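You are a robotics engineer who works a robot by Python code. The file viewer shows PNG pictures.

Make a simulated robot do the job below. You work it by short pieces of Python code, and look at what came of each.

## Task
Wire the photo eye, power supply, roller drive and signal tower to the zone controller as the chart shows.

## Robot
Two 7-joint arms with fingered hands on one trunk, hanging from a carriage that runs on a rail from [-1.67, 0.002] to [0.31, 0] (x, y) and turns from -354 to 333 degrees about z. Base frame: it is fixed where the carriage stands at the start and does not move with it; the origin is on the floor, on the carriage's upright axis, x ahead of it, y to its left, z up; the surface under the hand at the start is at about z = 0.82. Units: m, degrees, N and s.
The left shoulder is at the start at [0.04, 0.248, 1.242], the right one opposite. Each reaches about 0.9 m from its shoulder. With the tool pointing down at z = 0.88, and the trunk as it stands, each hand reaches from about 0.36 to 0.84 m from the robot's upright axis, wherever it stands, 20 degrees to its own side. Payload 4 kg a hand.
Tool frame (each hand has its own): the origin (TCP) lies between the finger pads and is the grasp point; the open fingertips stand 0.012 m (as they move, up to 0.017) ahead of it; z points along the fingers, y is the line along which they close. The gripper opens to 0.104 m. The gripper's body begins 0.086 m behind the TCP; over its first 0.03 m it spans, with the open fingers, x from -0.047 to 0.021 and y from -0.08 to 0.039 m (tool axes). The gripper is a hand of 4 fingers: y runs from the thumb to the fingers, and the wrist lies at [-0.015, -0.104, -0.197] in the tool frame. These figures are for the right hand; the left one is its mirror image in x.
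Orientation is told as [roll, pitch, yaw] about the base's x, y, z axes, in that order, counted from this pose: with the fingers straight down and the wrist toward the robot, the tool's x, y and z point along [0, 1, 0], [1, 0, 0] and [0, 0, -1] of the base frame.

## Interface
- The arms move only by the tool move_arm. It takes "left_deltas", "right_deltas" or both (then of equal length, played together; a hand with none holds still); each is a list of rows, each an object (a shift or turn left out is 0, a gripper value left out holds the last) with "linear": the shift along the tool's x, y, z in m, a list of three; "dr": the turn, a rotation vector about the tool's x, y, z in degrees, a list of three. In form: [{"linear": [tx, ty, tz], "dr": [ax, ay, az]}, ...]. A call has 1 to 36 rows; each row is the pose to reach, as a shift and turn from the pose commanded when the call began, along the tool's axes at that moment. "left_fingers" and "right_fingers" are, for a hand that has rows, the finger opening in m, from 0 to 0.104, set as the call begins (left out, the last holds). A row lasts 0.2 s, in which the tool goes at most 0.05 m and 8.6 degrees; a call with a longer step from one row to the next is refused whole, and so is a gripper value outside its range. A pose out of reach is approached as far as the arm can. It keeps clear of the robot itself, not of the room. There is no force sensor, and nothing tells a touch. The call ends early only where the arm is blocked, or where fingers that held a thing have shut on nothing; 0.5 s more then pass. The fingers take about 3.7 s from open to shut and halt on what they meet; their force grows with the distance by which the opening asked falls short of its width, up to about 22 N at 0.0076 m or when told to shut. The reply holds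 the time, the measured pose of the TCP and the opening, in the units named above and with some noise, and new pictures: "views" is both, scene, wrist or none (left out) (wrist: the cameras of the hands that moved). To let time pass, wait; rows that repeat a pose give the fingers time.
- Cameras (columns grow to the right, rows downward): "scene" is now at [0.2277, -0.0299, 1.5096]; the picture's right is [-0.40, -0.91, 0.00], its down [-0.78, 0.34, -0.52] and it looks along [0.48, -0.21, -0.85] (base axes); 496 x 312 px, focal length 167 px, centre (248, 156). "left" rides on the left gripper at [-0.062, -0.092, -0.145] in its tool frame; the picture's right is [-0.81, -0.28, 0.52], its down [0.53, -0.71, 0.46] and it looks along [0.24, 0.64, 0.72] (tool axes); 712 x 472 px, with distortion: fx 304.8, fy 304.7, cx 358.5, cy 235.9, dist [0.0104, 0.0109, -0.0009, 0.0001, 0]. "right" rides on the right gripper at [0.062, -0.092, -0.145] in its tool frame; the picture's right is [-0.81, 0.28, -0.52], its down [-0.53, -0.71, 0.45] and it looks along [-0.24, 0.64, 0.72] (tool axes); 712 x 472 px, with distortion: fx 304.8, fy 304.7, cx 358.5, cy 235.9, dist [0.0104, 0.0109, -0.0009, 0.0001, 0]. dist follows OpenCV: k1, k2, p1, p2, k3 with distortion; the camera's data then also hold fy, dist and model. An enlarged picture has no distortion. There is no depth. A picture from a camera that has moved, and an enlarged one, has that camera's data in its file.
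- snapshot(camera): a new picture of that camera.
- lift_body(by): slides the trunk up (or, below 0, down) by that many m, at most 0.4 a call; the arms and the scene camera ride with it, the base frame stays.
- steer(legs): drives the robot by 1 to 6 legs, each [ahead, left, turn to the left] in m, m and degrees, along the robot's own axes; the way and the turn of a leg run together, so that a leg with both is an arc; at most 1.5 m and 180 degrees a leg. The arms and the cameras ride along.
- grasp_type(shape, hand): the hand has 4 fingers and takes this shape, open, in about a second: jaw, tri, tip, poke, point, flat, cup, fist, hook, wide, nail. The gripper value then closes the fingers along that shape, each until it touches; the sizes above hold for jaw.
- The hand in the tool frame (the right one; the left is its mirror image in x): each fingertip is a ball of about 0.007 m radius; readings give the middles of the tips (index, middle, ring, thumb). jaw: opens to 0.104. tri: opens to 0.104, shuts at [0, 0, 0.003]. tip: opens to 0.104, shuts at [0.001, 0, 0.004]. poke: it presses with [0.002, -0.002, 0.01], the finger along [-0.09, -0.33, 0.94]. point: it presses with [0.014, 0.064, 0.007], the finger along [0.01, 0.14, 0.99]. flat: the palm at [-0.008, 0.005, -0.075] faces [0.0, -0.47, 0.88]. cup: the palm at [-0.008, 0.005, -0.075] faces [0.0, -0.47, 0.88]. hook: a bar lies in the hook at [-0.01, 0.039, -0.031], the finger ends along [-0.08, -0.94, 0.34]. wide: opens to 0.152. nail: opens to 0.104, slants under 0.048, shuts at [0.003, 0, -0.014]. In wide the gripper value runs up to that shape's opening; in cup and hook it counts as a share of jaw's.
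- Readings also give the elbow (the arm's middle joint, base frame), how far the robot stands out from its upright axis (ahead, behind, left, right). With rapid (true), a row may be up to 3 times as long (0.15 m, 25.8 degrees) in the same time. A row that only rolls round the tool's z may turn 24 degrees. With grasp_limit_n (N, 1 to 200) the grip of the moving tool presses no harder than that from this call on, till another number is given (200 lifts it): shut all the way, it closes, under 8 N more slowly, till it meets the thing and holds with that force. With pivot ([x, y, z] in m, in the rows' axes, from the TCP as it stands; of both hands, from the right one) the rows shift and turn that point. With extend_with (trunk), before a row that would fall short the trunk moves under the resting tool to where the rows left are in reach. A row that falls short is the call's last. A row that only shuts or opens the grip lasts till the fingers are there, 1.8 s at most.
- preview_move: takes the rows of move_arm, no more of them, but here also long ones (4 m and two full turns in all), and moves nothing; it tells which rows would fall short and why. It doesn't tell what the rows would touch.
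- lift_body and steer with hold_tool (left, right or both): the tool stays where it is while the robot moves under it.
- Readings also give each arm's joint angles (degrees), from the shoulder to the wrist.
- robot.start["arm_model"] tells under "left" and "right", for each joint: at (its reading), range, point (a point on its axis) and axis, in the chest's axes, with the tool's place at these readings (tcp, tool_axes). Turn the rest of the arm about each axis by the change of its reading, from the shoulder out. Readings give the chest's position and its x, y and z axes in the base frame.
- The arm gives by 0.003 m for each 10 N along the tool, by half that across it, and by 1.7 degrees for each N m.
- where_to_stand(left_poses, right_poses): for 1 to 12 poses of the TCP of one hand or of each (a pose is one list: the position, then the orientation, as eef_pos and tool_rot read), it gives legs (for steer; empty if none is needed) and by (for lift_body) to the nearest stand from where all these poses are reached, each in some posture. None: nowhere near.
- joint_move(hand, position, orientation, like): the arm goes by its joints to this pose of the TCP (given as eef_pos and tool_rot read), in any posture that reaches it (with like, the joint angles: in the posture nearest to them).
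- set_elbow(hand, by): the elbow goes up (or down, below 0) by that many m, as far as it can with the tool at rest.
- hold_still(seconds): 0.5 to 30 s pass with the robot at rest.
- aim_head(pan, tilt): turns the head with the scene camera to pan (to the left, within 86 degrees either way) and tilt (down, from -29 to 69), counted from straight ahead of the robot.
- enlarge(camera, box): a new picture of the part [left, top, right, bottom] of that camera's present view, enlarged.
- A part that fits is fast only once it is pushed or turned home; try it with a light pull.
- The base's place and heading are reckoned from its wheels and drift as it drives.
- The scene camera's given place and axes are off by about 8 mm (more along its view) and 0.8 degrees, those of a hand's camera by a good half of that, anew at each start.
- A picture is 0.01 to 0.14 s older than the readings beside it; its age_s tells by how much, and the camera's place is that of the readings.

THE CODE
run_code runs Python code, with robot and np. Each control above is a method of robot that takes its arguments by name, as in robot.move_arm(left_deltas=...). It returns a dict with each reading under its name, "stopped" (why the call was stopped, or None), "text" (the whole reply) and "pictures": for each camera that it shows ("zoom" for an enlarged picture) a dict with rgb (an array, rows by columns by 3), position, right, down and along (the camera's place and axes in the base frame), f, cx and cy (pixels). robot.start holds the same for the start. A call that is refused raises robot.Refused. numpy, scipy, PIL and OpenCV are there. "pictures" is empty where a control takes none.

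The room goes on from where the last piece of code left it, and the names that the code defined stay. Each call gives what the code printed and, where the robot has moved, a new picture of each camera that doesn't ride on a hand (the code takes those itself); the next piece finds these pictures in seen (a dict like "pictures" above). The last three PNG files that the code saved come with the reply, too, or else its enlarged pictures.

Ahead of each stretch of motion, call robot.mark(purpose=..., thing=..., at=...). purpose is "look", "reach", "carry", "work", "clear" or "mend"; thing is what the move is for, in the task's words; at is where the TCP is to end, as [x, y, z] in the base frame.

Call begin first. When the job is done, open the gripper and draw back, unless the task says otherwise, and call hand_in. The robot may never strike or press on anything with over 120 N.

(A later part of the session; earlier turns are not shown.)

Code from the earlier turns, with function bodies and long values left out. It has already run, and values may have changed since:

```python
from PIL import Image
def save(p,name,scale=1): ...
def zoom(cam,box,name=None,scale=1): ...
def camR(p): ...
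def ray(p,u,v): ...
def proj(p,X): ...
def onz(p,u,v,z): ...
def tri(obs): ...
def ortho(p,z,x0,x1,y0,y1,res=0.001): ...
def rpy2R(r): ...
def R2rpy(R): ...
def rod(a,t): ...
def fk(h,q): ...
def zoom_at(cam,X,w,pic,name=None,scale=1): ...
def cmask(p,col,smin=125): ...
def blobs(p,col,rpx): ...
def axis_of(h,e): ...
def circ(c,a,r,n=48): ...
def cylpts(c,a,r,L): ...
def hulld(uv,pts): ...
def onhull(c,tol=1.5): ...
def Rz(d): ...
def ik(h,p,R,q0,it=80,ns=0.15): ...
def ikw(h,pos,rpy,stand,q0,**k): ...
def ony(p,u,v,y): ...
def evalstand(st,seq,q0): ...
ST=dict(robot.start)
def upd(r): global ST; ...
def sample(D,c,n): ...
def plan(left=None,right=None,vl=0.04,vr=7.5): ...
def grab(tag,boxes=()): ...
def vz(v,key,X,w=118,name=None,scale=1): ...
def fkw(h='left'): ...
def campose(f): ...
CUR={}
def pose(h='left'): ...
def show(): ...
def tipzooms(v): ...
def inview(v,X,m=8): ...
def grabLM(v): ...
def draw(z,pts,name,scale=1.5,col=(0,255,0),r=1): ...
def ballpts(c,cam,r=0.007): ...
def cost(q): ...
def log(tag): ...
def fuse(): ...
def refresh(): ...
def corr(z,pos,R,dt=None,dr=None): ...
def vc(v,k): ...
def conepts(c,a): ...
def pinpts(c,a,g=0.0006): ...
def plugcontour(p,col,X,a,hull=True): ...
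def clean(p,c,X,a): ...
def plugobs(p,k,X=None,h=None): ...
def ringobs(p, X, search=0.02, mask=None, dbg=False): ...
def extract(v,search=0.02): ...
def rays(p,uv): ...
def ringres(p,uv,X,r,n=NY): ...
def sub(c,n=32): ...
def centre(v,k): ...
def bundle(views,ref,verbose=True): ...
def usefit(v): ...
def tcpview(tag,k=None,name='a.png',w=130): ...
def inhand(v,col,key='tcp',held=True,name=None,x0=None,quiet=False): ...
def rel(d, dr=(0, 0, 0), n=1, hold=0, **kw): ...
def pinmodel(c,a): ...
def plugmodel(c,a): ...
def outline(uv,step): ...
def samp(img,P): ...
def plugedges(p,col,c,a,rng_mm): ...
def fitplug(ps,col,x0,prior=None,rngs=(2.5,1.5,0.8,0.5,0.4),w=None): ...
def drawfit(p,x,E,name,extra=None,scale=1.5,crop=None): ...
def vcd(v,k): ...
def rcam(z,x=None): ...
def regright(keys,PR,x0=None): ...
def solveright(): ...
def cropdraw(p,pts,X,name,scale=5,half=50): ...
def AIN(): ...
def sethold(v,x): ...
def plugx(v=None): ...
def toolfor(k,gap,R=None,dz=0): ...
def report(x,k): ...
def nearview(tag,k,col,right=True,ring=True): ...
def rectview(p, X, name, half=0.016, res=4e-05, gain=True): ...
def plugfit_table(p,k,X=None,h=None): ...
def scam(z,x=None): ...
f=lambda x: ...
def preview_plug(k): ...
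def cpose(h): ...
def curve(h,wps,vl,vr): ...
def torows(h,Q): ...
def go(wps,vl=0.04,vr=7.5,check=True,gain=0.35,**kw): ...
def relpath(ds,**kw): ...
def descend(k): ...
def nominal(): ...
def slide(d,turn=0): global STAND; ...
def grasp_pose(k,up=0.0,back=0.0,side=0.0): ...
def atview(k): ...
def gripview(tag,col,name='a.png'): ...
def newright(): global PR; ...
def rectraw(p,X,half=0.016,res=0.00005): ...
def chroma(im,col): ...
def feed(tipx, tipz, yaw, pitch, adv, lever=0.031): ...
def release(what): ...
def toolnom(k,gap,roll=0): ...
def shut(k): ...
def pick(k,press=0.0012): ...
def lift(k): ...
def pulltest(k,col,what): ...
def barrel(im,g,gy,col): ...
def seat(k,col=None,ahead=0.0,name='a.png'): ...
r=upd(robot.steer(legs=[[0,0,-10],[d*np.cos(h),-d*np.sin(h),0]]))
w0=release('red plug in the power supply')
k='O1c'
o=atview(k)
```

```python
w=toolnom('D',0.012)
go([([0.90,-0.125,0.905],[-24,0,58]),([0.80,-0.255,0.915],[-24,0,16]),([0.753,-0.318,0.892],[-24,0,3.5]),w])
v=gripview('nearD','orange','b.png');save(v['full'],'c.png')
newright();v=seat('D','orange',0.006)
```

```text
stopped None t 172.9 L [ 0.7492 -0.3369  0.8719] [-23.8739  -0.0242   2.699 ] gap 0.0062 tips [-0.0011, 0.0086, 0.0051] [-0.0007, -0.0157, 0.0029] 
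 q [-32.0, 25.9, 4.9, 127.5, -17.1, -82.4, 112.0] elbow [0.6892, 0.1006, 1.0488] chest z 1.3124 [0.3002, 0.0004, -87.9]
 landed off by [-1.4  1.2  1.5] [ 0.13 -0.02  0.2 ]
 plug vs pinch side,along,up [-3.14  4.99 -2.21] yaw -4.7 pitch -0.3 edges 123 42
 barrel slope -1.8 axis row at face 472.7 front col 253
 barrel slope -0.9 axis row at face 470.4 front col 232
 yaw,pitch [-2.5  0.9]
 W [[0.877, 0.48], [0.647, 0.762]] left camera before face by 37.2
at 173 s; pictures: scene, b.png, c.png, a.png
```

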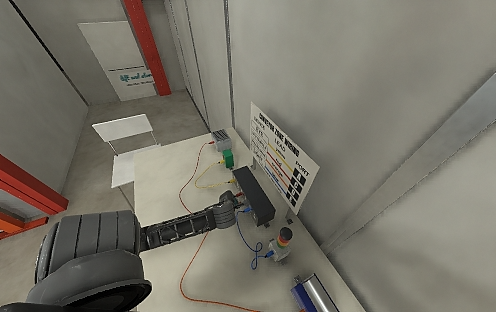

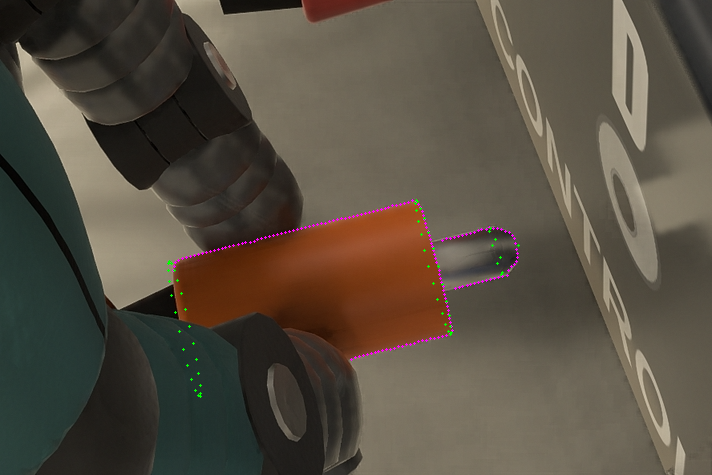

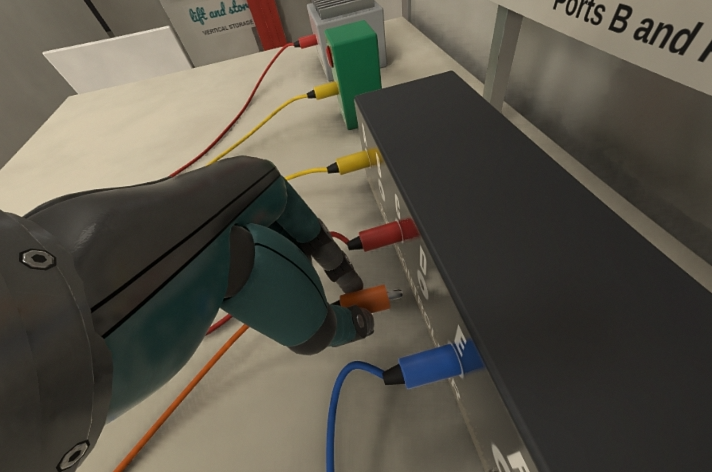

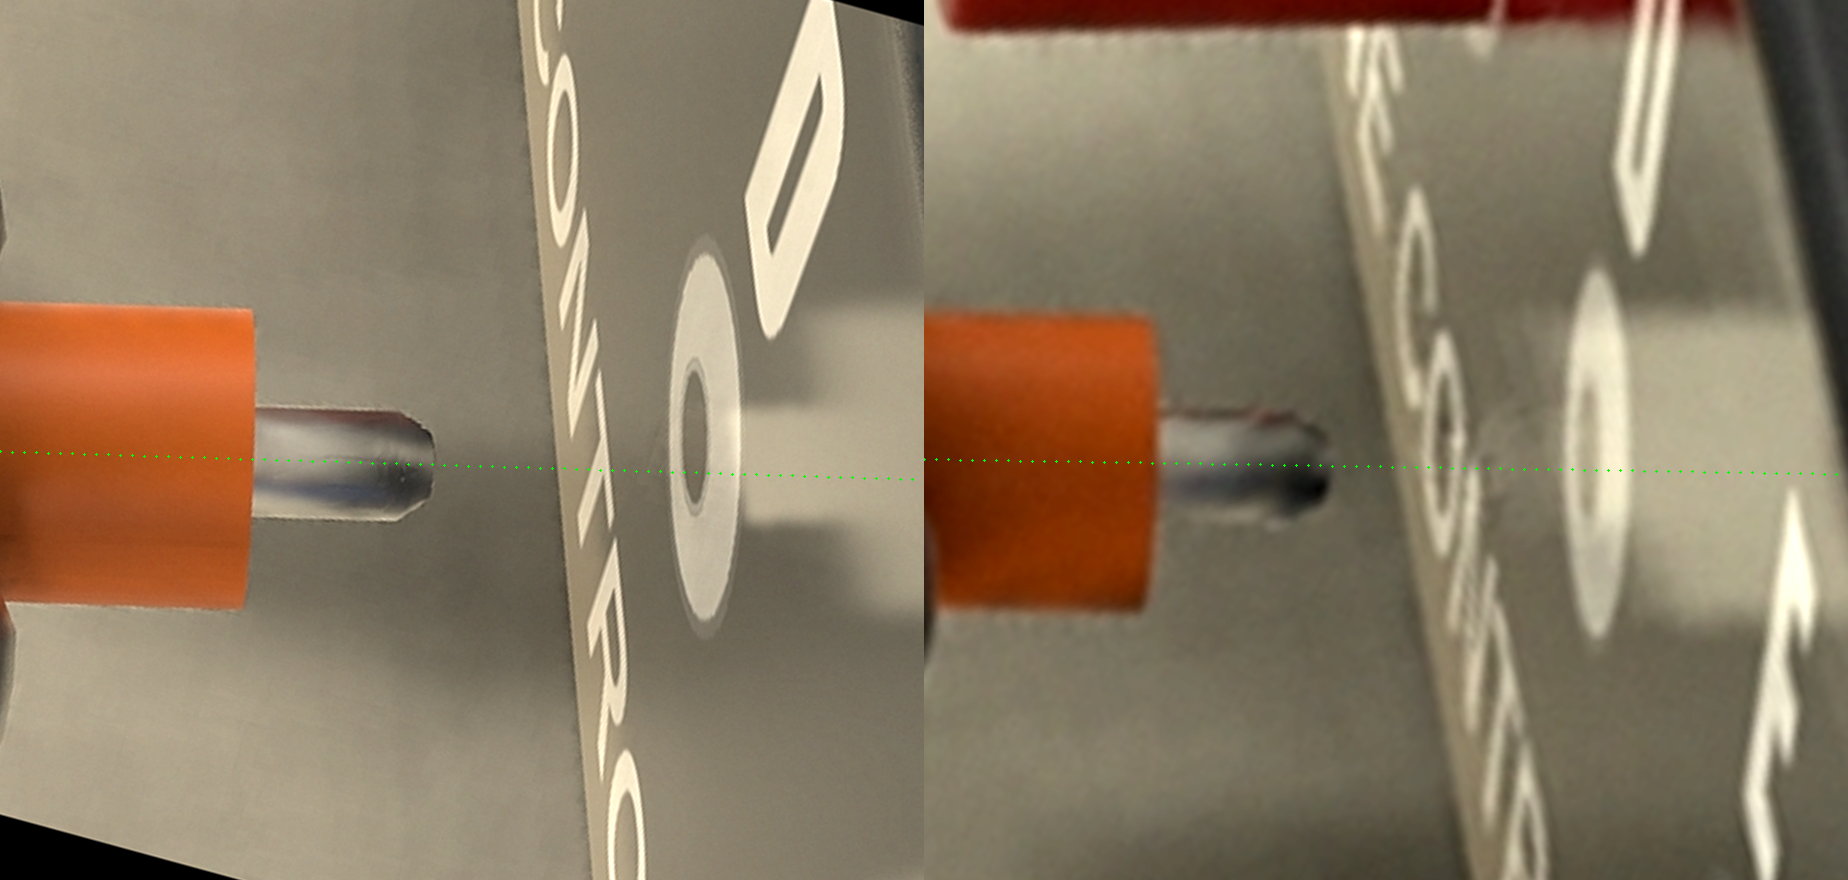

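```python
print(pose())
seat('D','orange',0.006)
```

```text
(array([ 0.7492, -0.3369,  0.8719]), array([-23.8739,  -0.0242,   2.699 ]))
 barrel slope -1.7 axis row at face 472.7 front col 254
 barrel slope -0.8 axis row at face 468.5 front col 232
 yaw,pitch [-2.7  1.3]
 W [[0.877, 0.48], [0.647, 0.762]] left camera before face by 37.2
at 173 s; pictures: a.png
```

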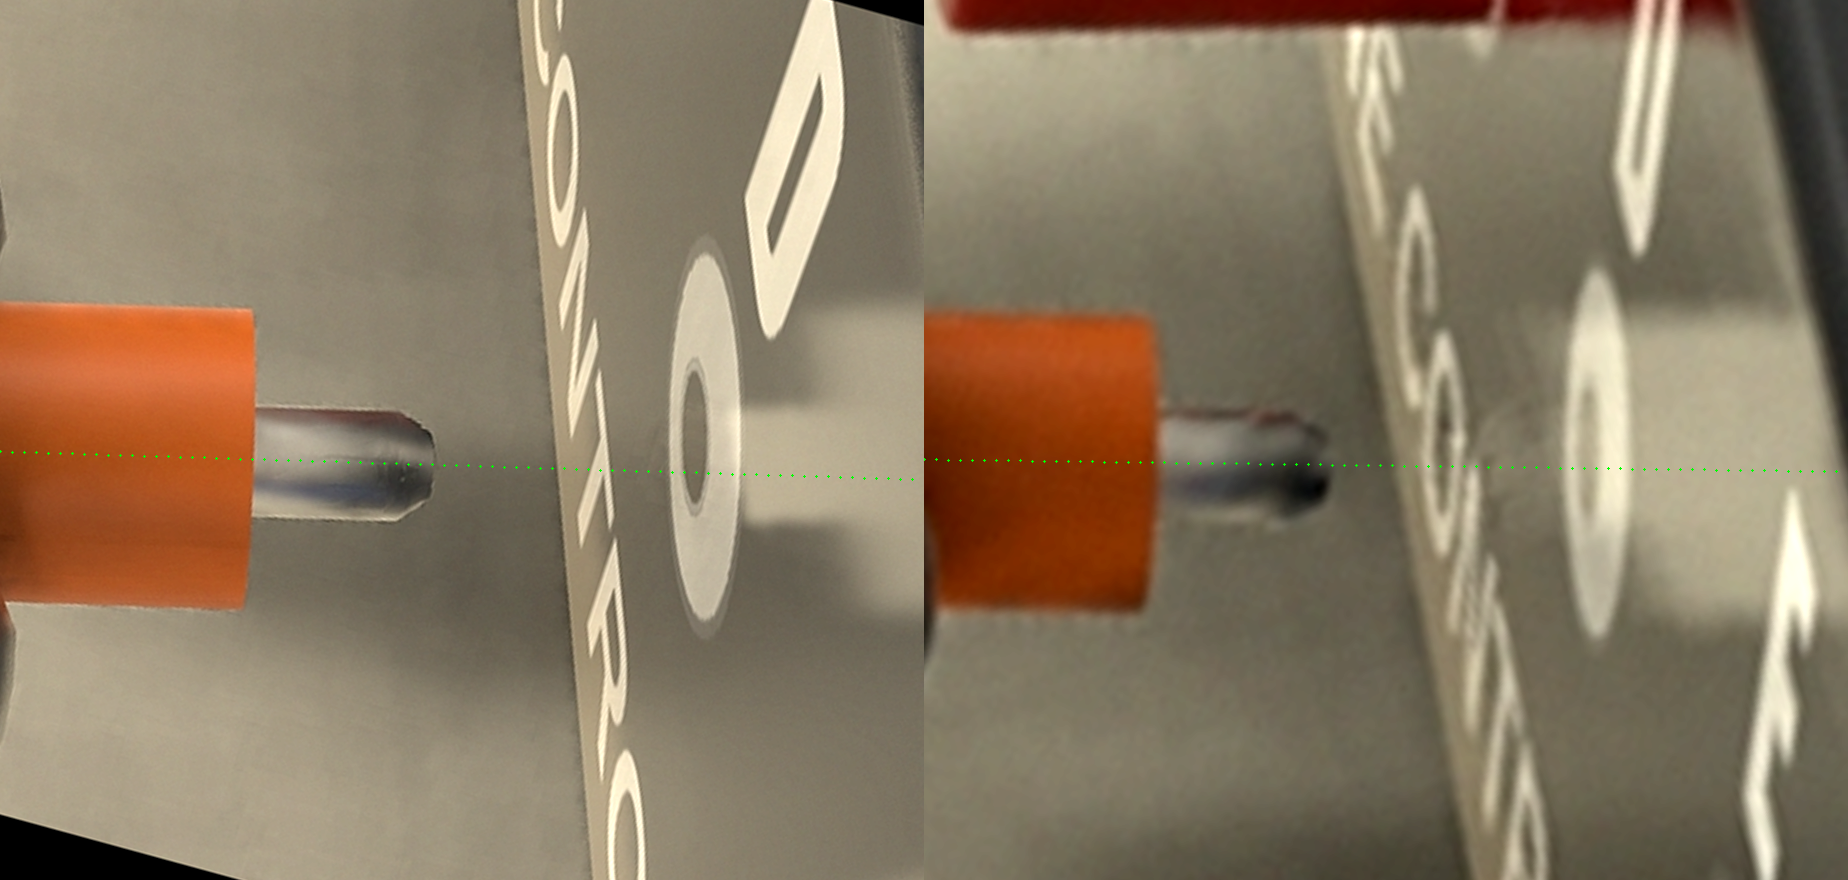

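```python
print({k:(np.round(v,4).tolist() if not isinstance(v,(str,dict,type(None))) else '') for k,v in ST.items() if 'left' in k})
robot.mark(purpose='work',thing='orange plug into port D',at=[0.749,-0.367,0.870])
feed(-1.7,0.1,-2.5,0.9,19.0,lever=0.030)
v=seat('D','orange')
print({k:(np.round(v,4).tolist() if not isinstance(v,(str,dict,type(None))) else '') for k,v in ST.items() if 'left' in k})
```

```text
{'left_eef_pos': [0.7492, -0.3375, 0.8722], 'left_tool_rot': [-23.9, 0.0, 2.6], 'left_finger_gap': 0.0062, 'left_shape': '', 'left_fingertips': [[-0.0011, 0.0086, 0.0051], [0.0081, -0.0029, -0.0532], [0.0242, -0.0059, -0.0622], [-0.0007, -0.0157, 0.0029]], 'left_joint angles': [-32.0, 25.9, 4.9, 127.5, -17.1, -82.4, 112.0], 'left_elbow': [0.6892, 0.1006, 1.0488], 'trunk travel left (down, up)': [-0.433, 0.33], "left joints allow a turn about the tool's z of": [350.0, -70.0], 'stopped in row 6 (left hand)': ''}
stopped None t 174.1 L [ 0.7512 -0.3547  0.871 ] [-22.9827   0.141    4.7827] gap 0.007 tips [-0.0011, 0.0086, 0.0051] [0.002, -0.0155, 0.0031] 
 q [-26.5, 25.0, 3.5, 124.6, -17.2, -85.8, 111.0] elbow [0.685, 0.0763, 1.0351] chest z 1.3116 [0.3002, 0.0004, -87.9]
 give [ 0.7  1.9 -0.3]
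 barrel slope -2.1 axis row at face 312.9 front col 381
 barrel slope -1.8 axis row at face 339.6 front col 379
 yaw,pitch [-2.1 -0.5]
 W [[0.883, 0.469], [0.647, 0.762]] left camera before face by 13.5
{'left_eef_pos': [0.7514, -0.354, 0.8706], 'left_tool_rot': [-23.0, 0.1, 4.8], 'left_finger_gap': 0.007, 'left_shape': '', 'left_fingertips': [[-0.0011, 0.0086, 0.0051], [0.0081, -0.0029, -0.0532], [0.0242, -0.0059, -0.0622], [0.002, -0.0155, 0.0031]], 'left_joint angles': [-26.5, 25.0, 3.5, 124.6, -17.2, -85.8, 111.0], 'left_elbow': [0.685, 0.0763, 1.0351], 'trunk travel left (down, up)': [-0.433, 0.33], "left joints allow a turn about the tool's z of": [350.0, -70.0], 'stopped in row 6 (left hand)': ''}
at 174 s; pictures: scene, a.png
```

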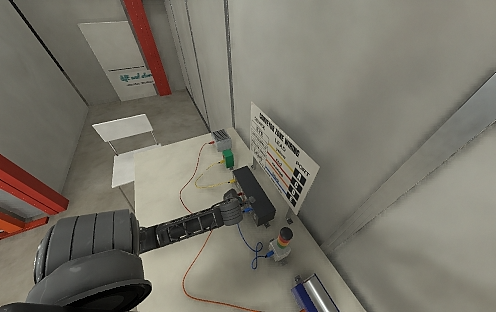

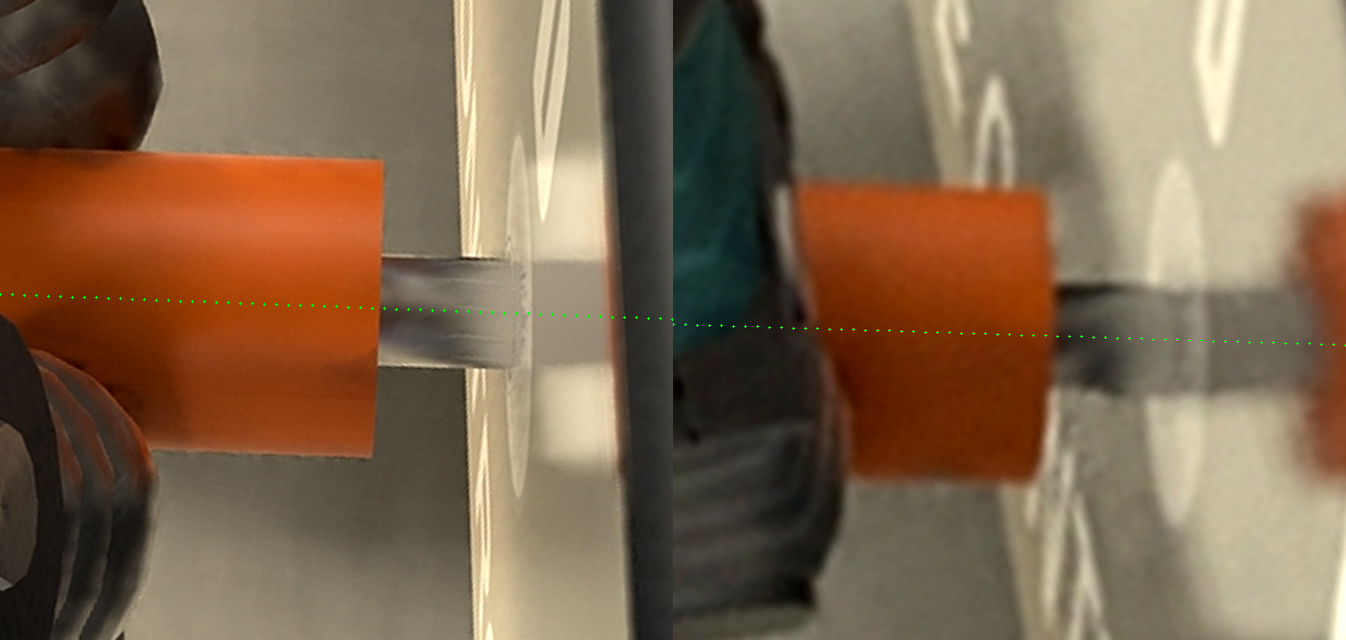

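```python
relpath([[-0.0014,-0.0005,-0.0002],[-0.0026,-0.002,-0.0002],[-0.0035,-0.004,-0.0002]],left_fingers=0.0,grasp_limit_n=200)
v=seat('D','orange')
```

```text
stopped None t 175.0 L [ 0.7489 -0.3555  0.871 ] [-22.6347  -0.1087   5.1391] gap 0.0029 tips [-0.0011, 0.0086, 0.0051] [0.0021, -0.0129, 0.0019] 
 q [-25.5, 24.7, 2.8, 124.2, -17.9, -86.8, 110.9] elbow [0.6825, 0.072, 1.0321] chest z 1.3116 [0.3002, 0.0004, -87.9]
 give [ 1.9  5.1 -0. ]
 barrel slope 0.4 axis row at face 329.3 front col 390
 barrel slope 1.1 axis row at face 350.0 front col 416
 yaw,pitch [-0.5  1.9]
 W [[0.877, 0.481], [0.647, 0.762]] left camera before face by 11.1
at 175 s; pictures: scene, a.png
```

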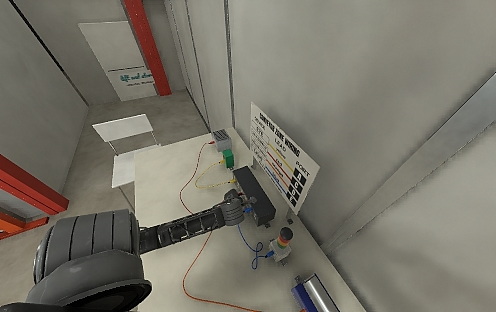

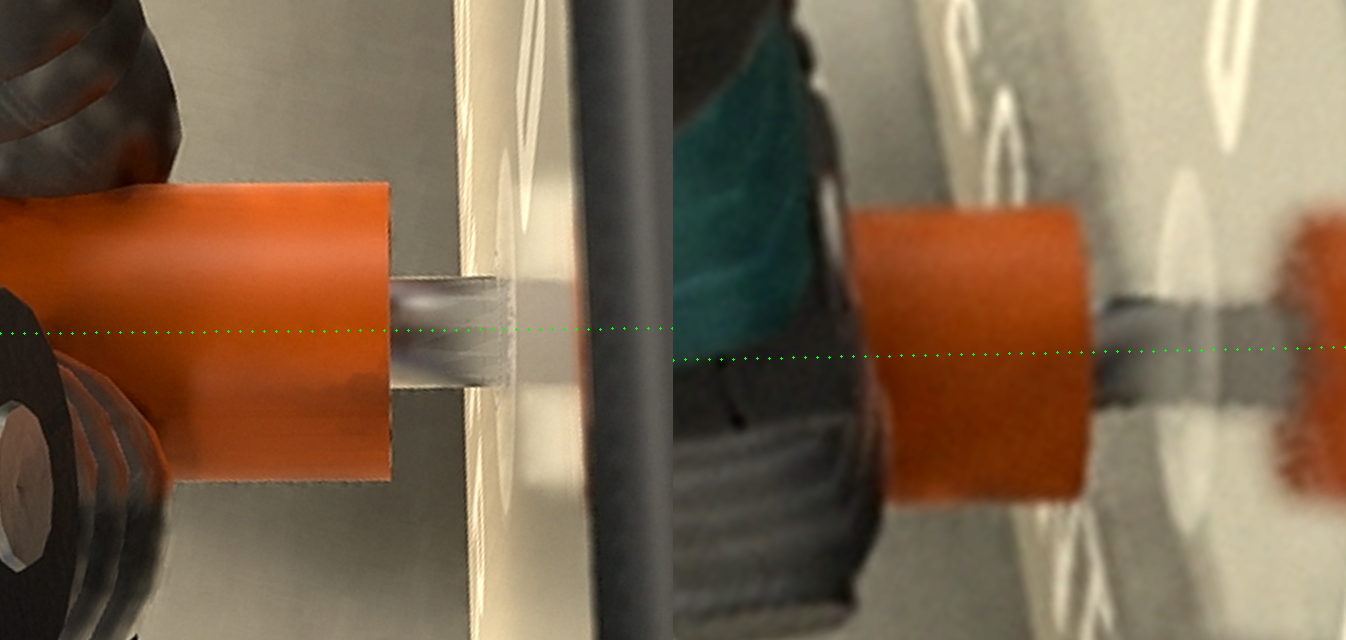

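```python
relpath([[-0.0005,-0.003,0.0004],[-0.001,-0.006,0.0005],[-0.0014,-0.0085,0.0005],[-0.0017,-0.0105,0.0005]])
v=seat('D','orange')
```

```text
stopped None t 175.9 L [ 0.749  -0.3616  0.871 ] [-22.2532  -0.236    5.2414] gap 0.0029 tips [-0.0011, 0.0086, 0.0051] [0.0021, -0.0129, 0.0019] 
 q [-23.7, 25.3, 1.9, 123.2, -17.6, -87.8, 111.0] elbow [0.6854, 0.0627, 1.0334] chest z 1.3121 [0.3002, 0.0004, -87.9]
 give [ 3.7  9.5 -0.5]
 barrel slope -0.1 axis row at face 323.1 front col 528
 barrel slope -0.5 axis row at face 349.3 front col 672
 yaw,pitch [ 0.5 -1. ]
 W [[0.876, 0.482], [0.647, 0.762]] left camera before face by 3.7
at 176 s; pictures: scene, a.png
```

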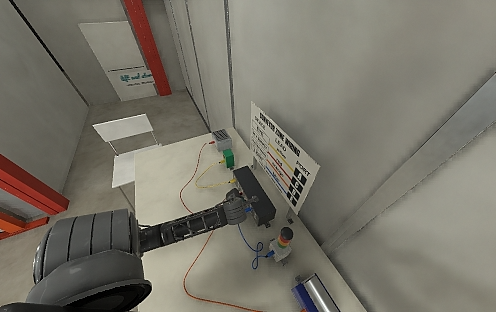

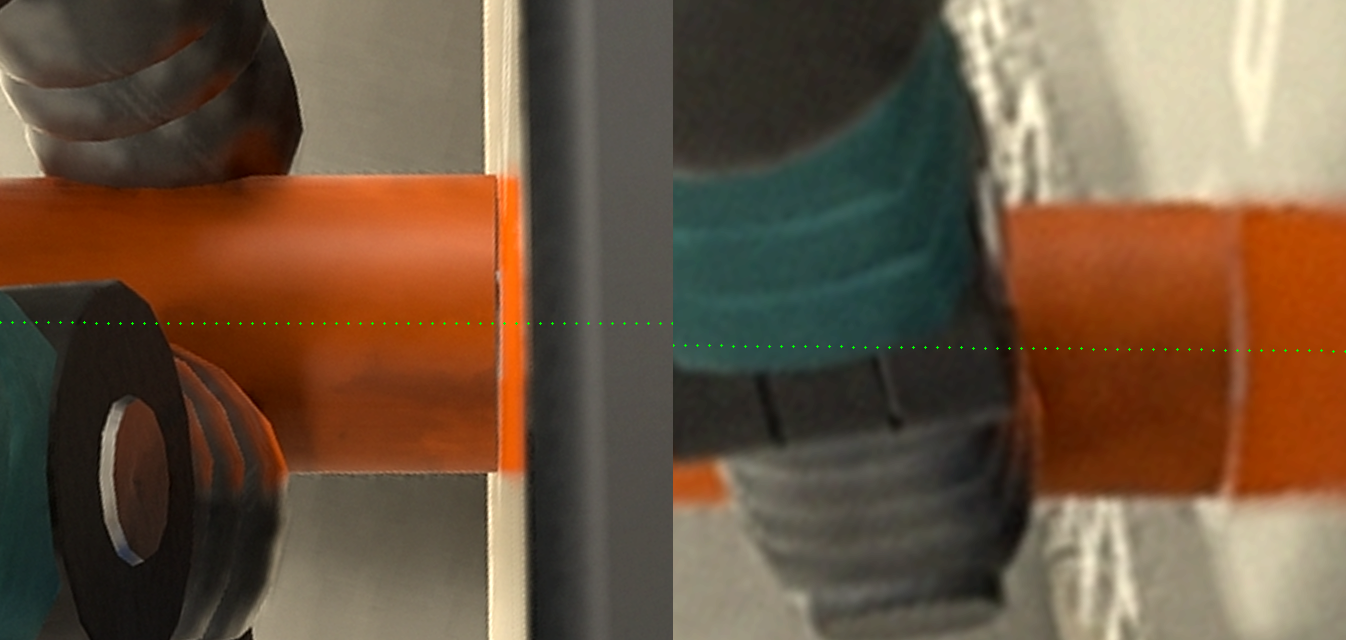

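```python
v=pulltest('D','orange','orange plug in port D')
```

```text
stopped None t 177.2 L [ 0.7499 -0.3595  0.8708] [-23.122    0.076    4.6573] gap 0.0026 tips [-0.0008, 0.0085, 0.0047] [-0.0011, -0.0144, 0.0037] 
 q [-25.9, 25.3, 3.1, 124.2, -17.1, -85.9, 111.2] elbow [0.6865, 0.0757, 1.0308] chest z 1.3118 [0.3001, 0.0004, -87.9]
 give [-0.2 -2.1 -0.4]
 barrel slope -18.0 axis row at face 381.1 front col 576
 barrel slope -0.2 axis row at face 343.7 front col 672
 yaw,pitch [-37.7  31.8]
 W [[0.88, 0.476], [0.647, 0.762]] left camera before face by 9.3
at 177 s; pictures: scene, a.png
```

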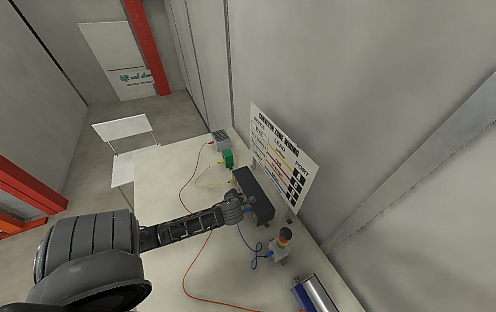

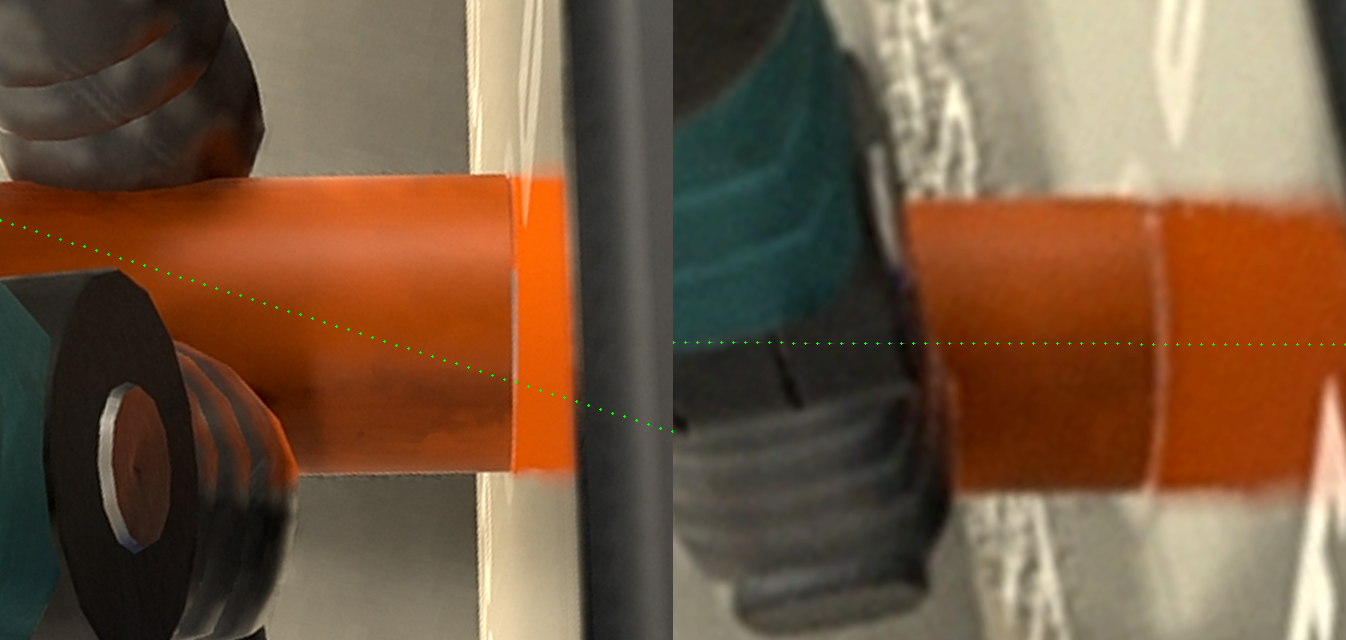

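```python
w0=release('orange plug in port D')
robot.mark(purpose='clear',thing='orange plug in port D',at=[0.76,-0.23,0.99])
go([w0,([0.76,-0.23,0.99],[-24,0,3])],left_fingers=0.06)
r=robot.snapshot(camera='left');Image.fromarray(r['pictures']['left']['rgb']).resize((1424,944),Image.LANCZOS).save('a.png')
r=robot.snapshot(camera='right');Image.fromarray(r['pictures']['right']['rgb']).resize((1424,944),Image.LANCZOS).save('b.png')
```

```text
stopped None t 178.5 L [ 0.751  -0.3571  0.8703] [-22.8585   0.0566   4.8275] gap 0.0262 tips [0.0, 0.019, 0.0041] [-0.0002, -0.0196, 0.0029] 
 q [-26.1, 25.3, 3.2, 124.2, -17.2, -86.0, 111.2] elbow [0.6825, 0.074, 1.0357] chest z 1.3119 [0.3002, 0.0004, -87.9]
 give [ 0.9  0.3 -0.9]
6 left hand would fall short: row 4, 5, 6 (row 4: joint 4 at its end (1 is at the shoulder); short by 0.02 m and 0.0 degrees; the last pose is in reach with the trunk moved by 0.1 m; with extend_with the robot looks for a place from which the rows are in reach)
left fingertips at the last pose, as now bent (base frame): [[0.779, -0.231, 0.987], [0.755, -0.202, 1.033], [0.751, -0.185, 1.032], [0.74, -0.232, 0.988]]
Traceback (most recent call last):
  File "code115", line 3, in <module>
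    go([w0,([0.76,-0.23,0.99],[-24,0,3])],left_fingers=0.06)
    ~~^^^^^^^^^^^^^^^^^^^^^^^^^^^^^^^^^^^^^^^^^^^^^^^^^^^^^^
  File "code49", line 20, in go
    print(len(rows['left_deltas']),pv['text']);raise RuntimeError('not in reach')
                                               ^^^^^^^^^^^^^^^^^^^^^^^^^^^^^^^^^^
RuntimeError: not in reach
at 178 s; pictures: scene
```

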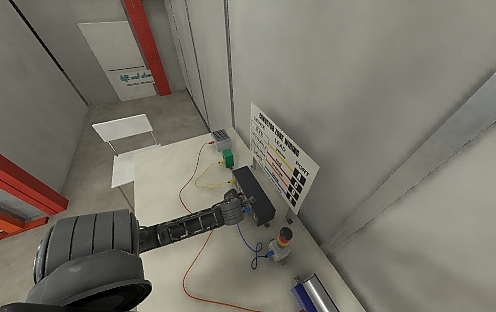

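```python
for p,r_ in (([0.80,-0.27,1.0],[-15,0,3]),([0.82,-0.25,0.99],[-15,0,3]),([0.85,-0.25,1.0],[-20,0,3]),([0.80,-0.27,1.02],[-20,-15,0]),([0.82,-0.24,1.02],[-18,-15,0]),([0.82,-0.24,1.02],[-10,0,0]),([0.79,-0.29,1.0],[-22,0,4])):
    rows=plan(left=[w0,(p,r_)],vl=0.04,vr=7.5)
    pv=robot.preview_move(**rows);print(p,r_,len(rows['left_deltas']),pv['text'][:160].replace('\n',' | '))
```

```text
[0.8, -0.27, 1.0] [-15, 0, 3] 6 left hand would fall short: row 5, 6 (row 5: joint 4 at its end (1 is at the shoulder); short by 0.016 m and 1.0 degrees; the last pose is in reach with the tru
[0.82, -0.25, 0.99] [-15, 0, 3] 6 left hand would fall short: row 5, 6 (row 5: joint 4 at its end (1 is at the shoulder); short by 0.02 m and 1.0 degrees; the last pose is in reach with the trun
[0.85, -0.25, 1.0] [-20, 0, 3] 7 every row is in reach | left fingertips at the last pose, as now bent (base frame): [[0.869, -0.251, 0.997], [0.845, -0.225, 1.044], [0.841, -0.208, 1.044], [0.83
[0.8, -0.27, 1.02] [-20, -15, 0] 6 left hand would fall short: row 4, 5, 6 (row 4: joint 4 at its end (1 is at the shoulder); short by 0.007 m and 1.0 degrees; the last pose is in reach with the 
[0.82, -0.24, 1.02] [-18, -15, 0] 7 left hand would fall short: row 5, 6, 7 (row 5: joint 4 at its end (1 is at the shoulder); short by 0.037 m and 4.0 degrees; the last pose is in reach with the 
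[0.82, -0.24, 1.02] [-10, 0, 0] 7 left hand would fall short: row 5, 6, 7 (row 5: joint 4 at its end (1 is at the shoulder); short by 0.031 m and 3.0 degrees; the last pose is in reach with the 
[0.79, -0.29, 1.0] [-22, 0, 4] 5 left hand would fall short: row 4, 5 (row 4: joint 4 at its end (1 is at the shoulder); short by 0.006 m and 0.0 degrees; the last pose is in reach with the tru
at 178 s; pictures: scene
```

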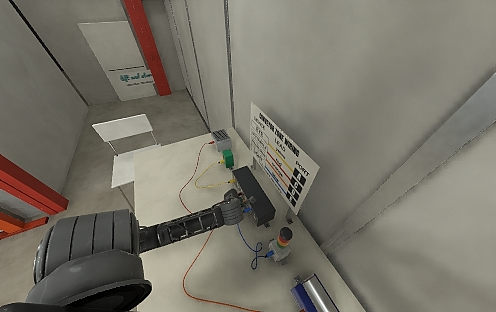

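```python
robot.mark(purpose='clear',thing='orange plug in port D',at=[0.86,-0.25,1.0])
go([w0,([0.86,-0.25,1.0],[-21,0,3])],left_fingers=0.06)
PL=robot.snapshot(camera='left')['pictures']['left'];Image.fromarray(PL['rgb']).resize((1424,944),Image.LANCZOS).save('a.png')
PR2=robot.snapshot(camera='right')['pictures']['right'];Image.fromarray(PR2['rgb']).resize((1424,944),Image.LANCZOS).save('b.png')
```

```text
stopped None t 180.4 L [ 0.8608 -0.2487  0.9995] [-20.9416   0.1225   2.7696] gap 0.0582 tips [0.0005, 0.0377, 0.0034] [-0.0008, -0.0383, 0.0028] 
 q [-48.1, 24.8, 44.0, 142.0, 12.1, -84.2, 91.2] elbow [0.6967, 0.1721, 1.1014] chest z 1.3121 [0.3002, 0.0004, -87.9]
 landed off by [ 0.8  1.3 -0.5] [ 0.06  0.12 -0.23]
at 180 s; pictures: scene, a.png, b.png
```

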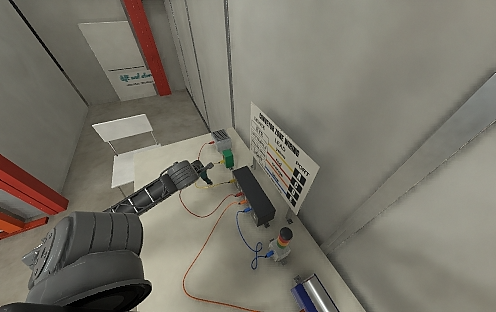

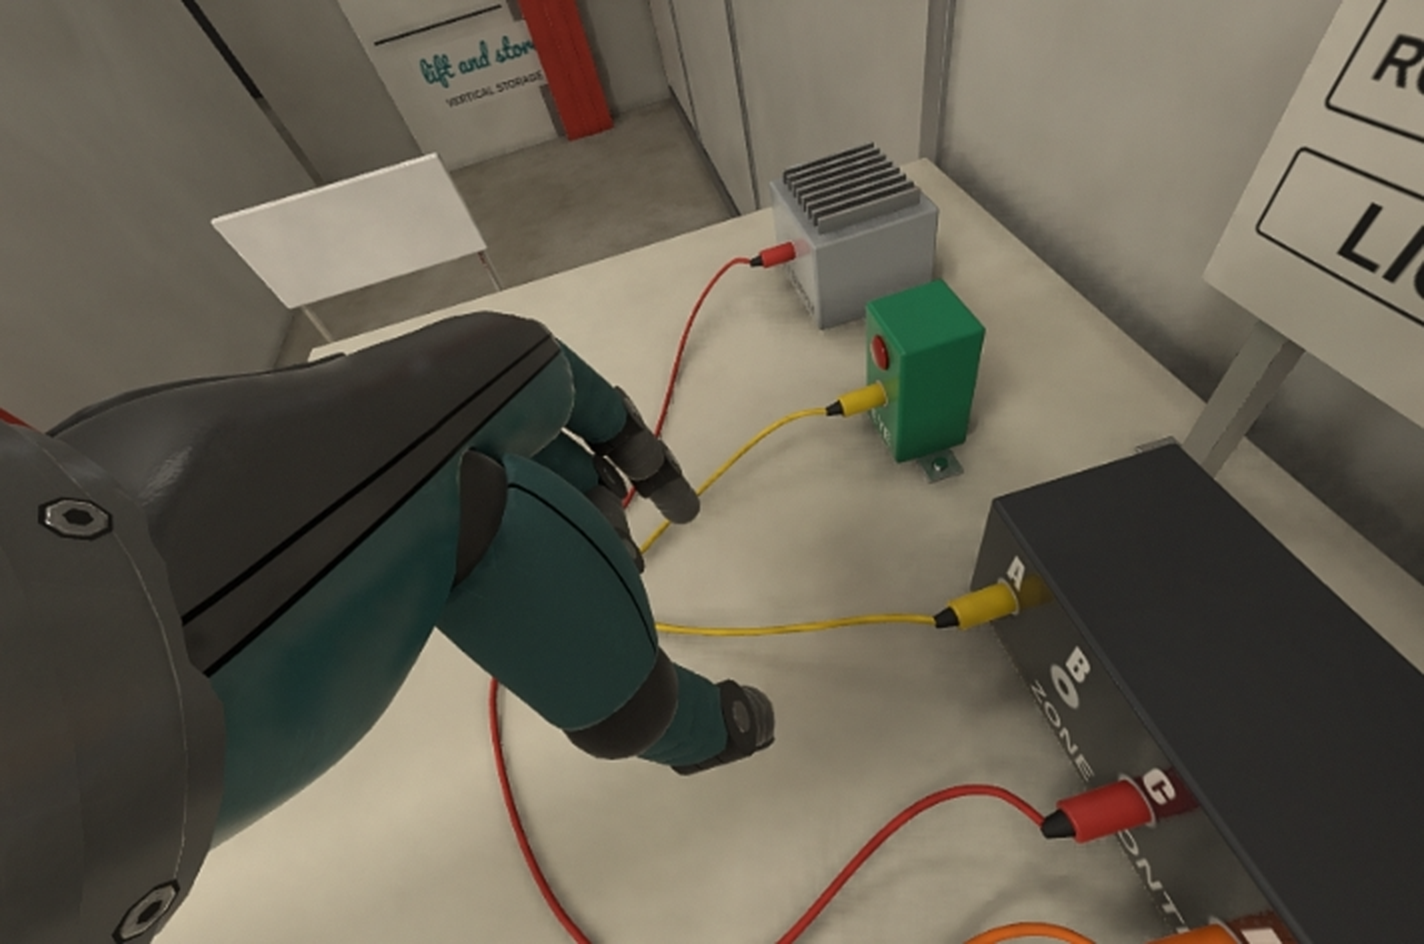

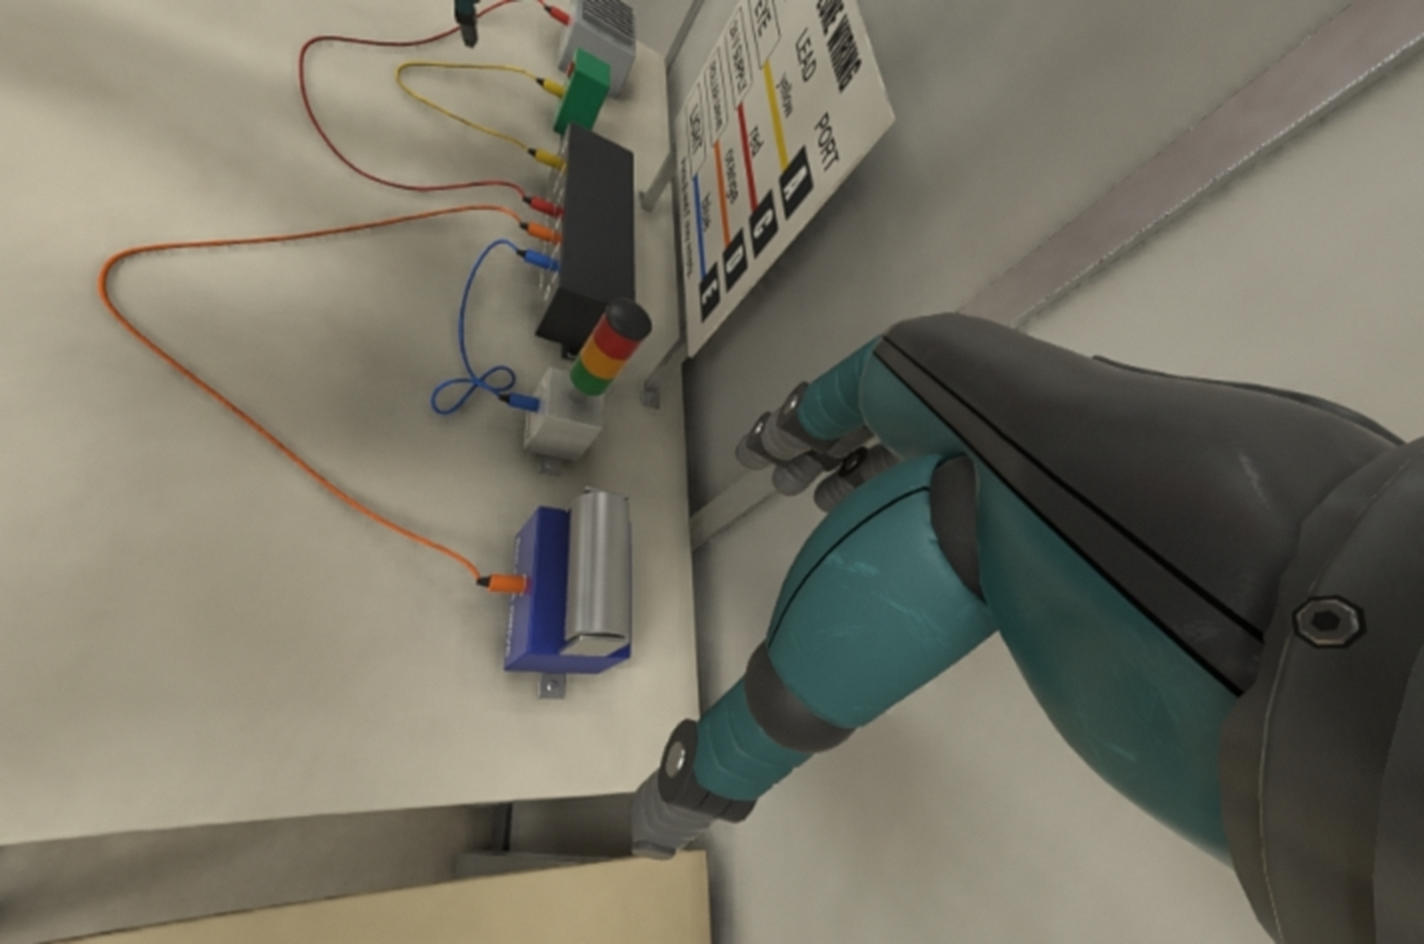

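```python
def enl(cam,cx,cy,w,h):
    x0=max(0,min(712-w,int(cx-w/2)));y0=max(0,min(472-h,int(cy-h/2)))
    r=robot.enlarge(camera=cam,box=[x0,y0,x0+w,y0+h])
    return r['pictures']['zoom']['rgb']
def tile(l,n,sz):
    ims=[np.array(Image.fromarray(a).resize(sz,Image.LANCZOS)) for a in l]
    return np.vstack([np.hstack(ims[i:i+n]) for i in range(0,len(ims),n)])
L=[enl('left',392,127,60,40),enl('left',435,199,60,40),enl('left',497,299,75,50),enl('left',562,402,105,70)]
Image.fromarray(tile(L,2,(750,500))).save('a.png')
R_=[enl('right',275,110,45,30),enl('right',275,128,45,30),enl('right',265,201,45,30),enl('right',257,291,45,30)]
Image.fromarray(tile(R_,2,(750,500))).save('b.png')
c=enl('right',380,92,150,184);Image.fromarray(np.rot90(c)).resize((1288,1050),Image.LANCZOS).save('c.png')
```

```text
at 180 s; pictures: a.png, b.png, c.png
```

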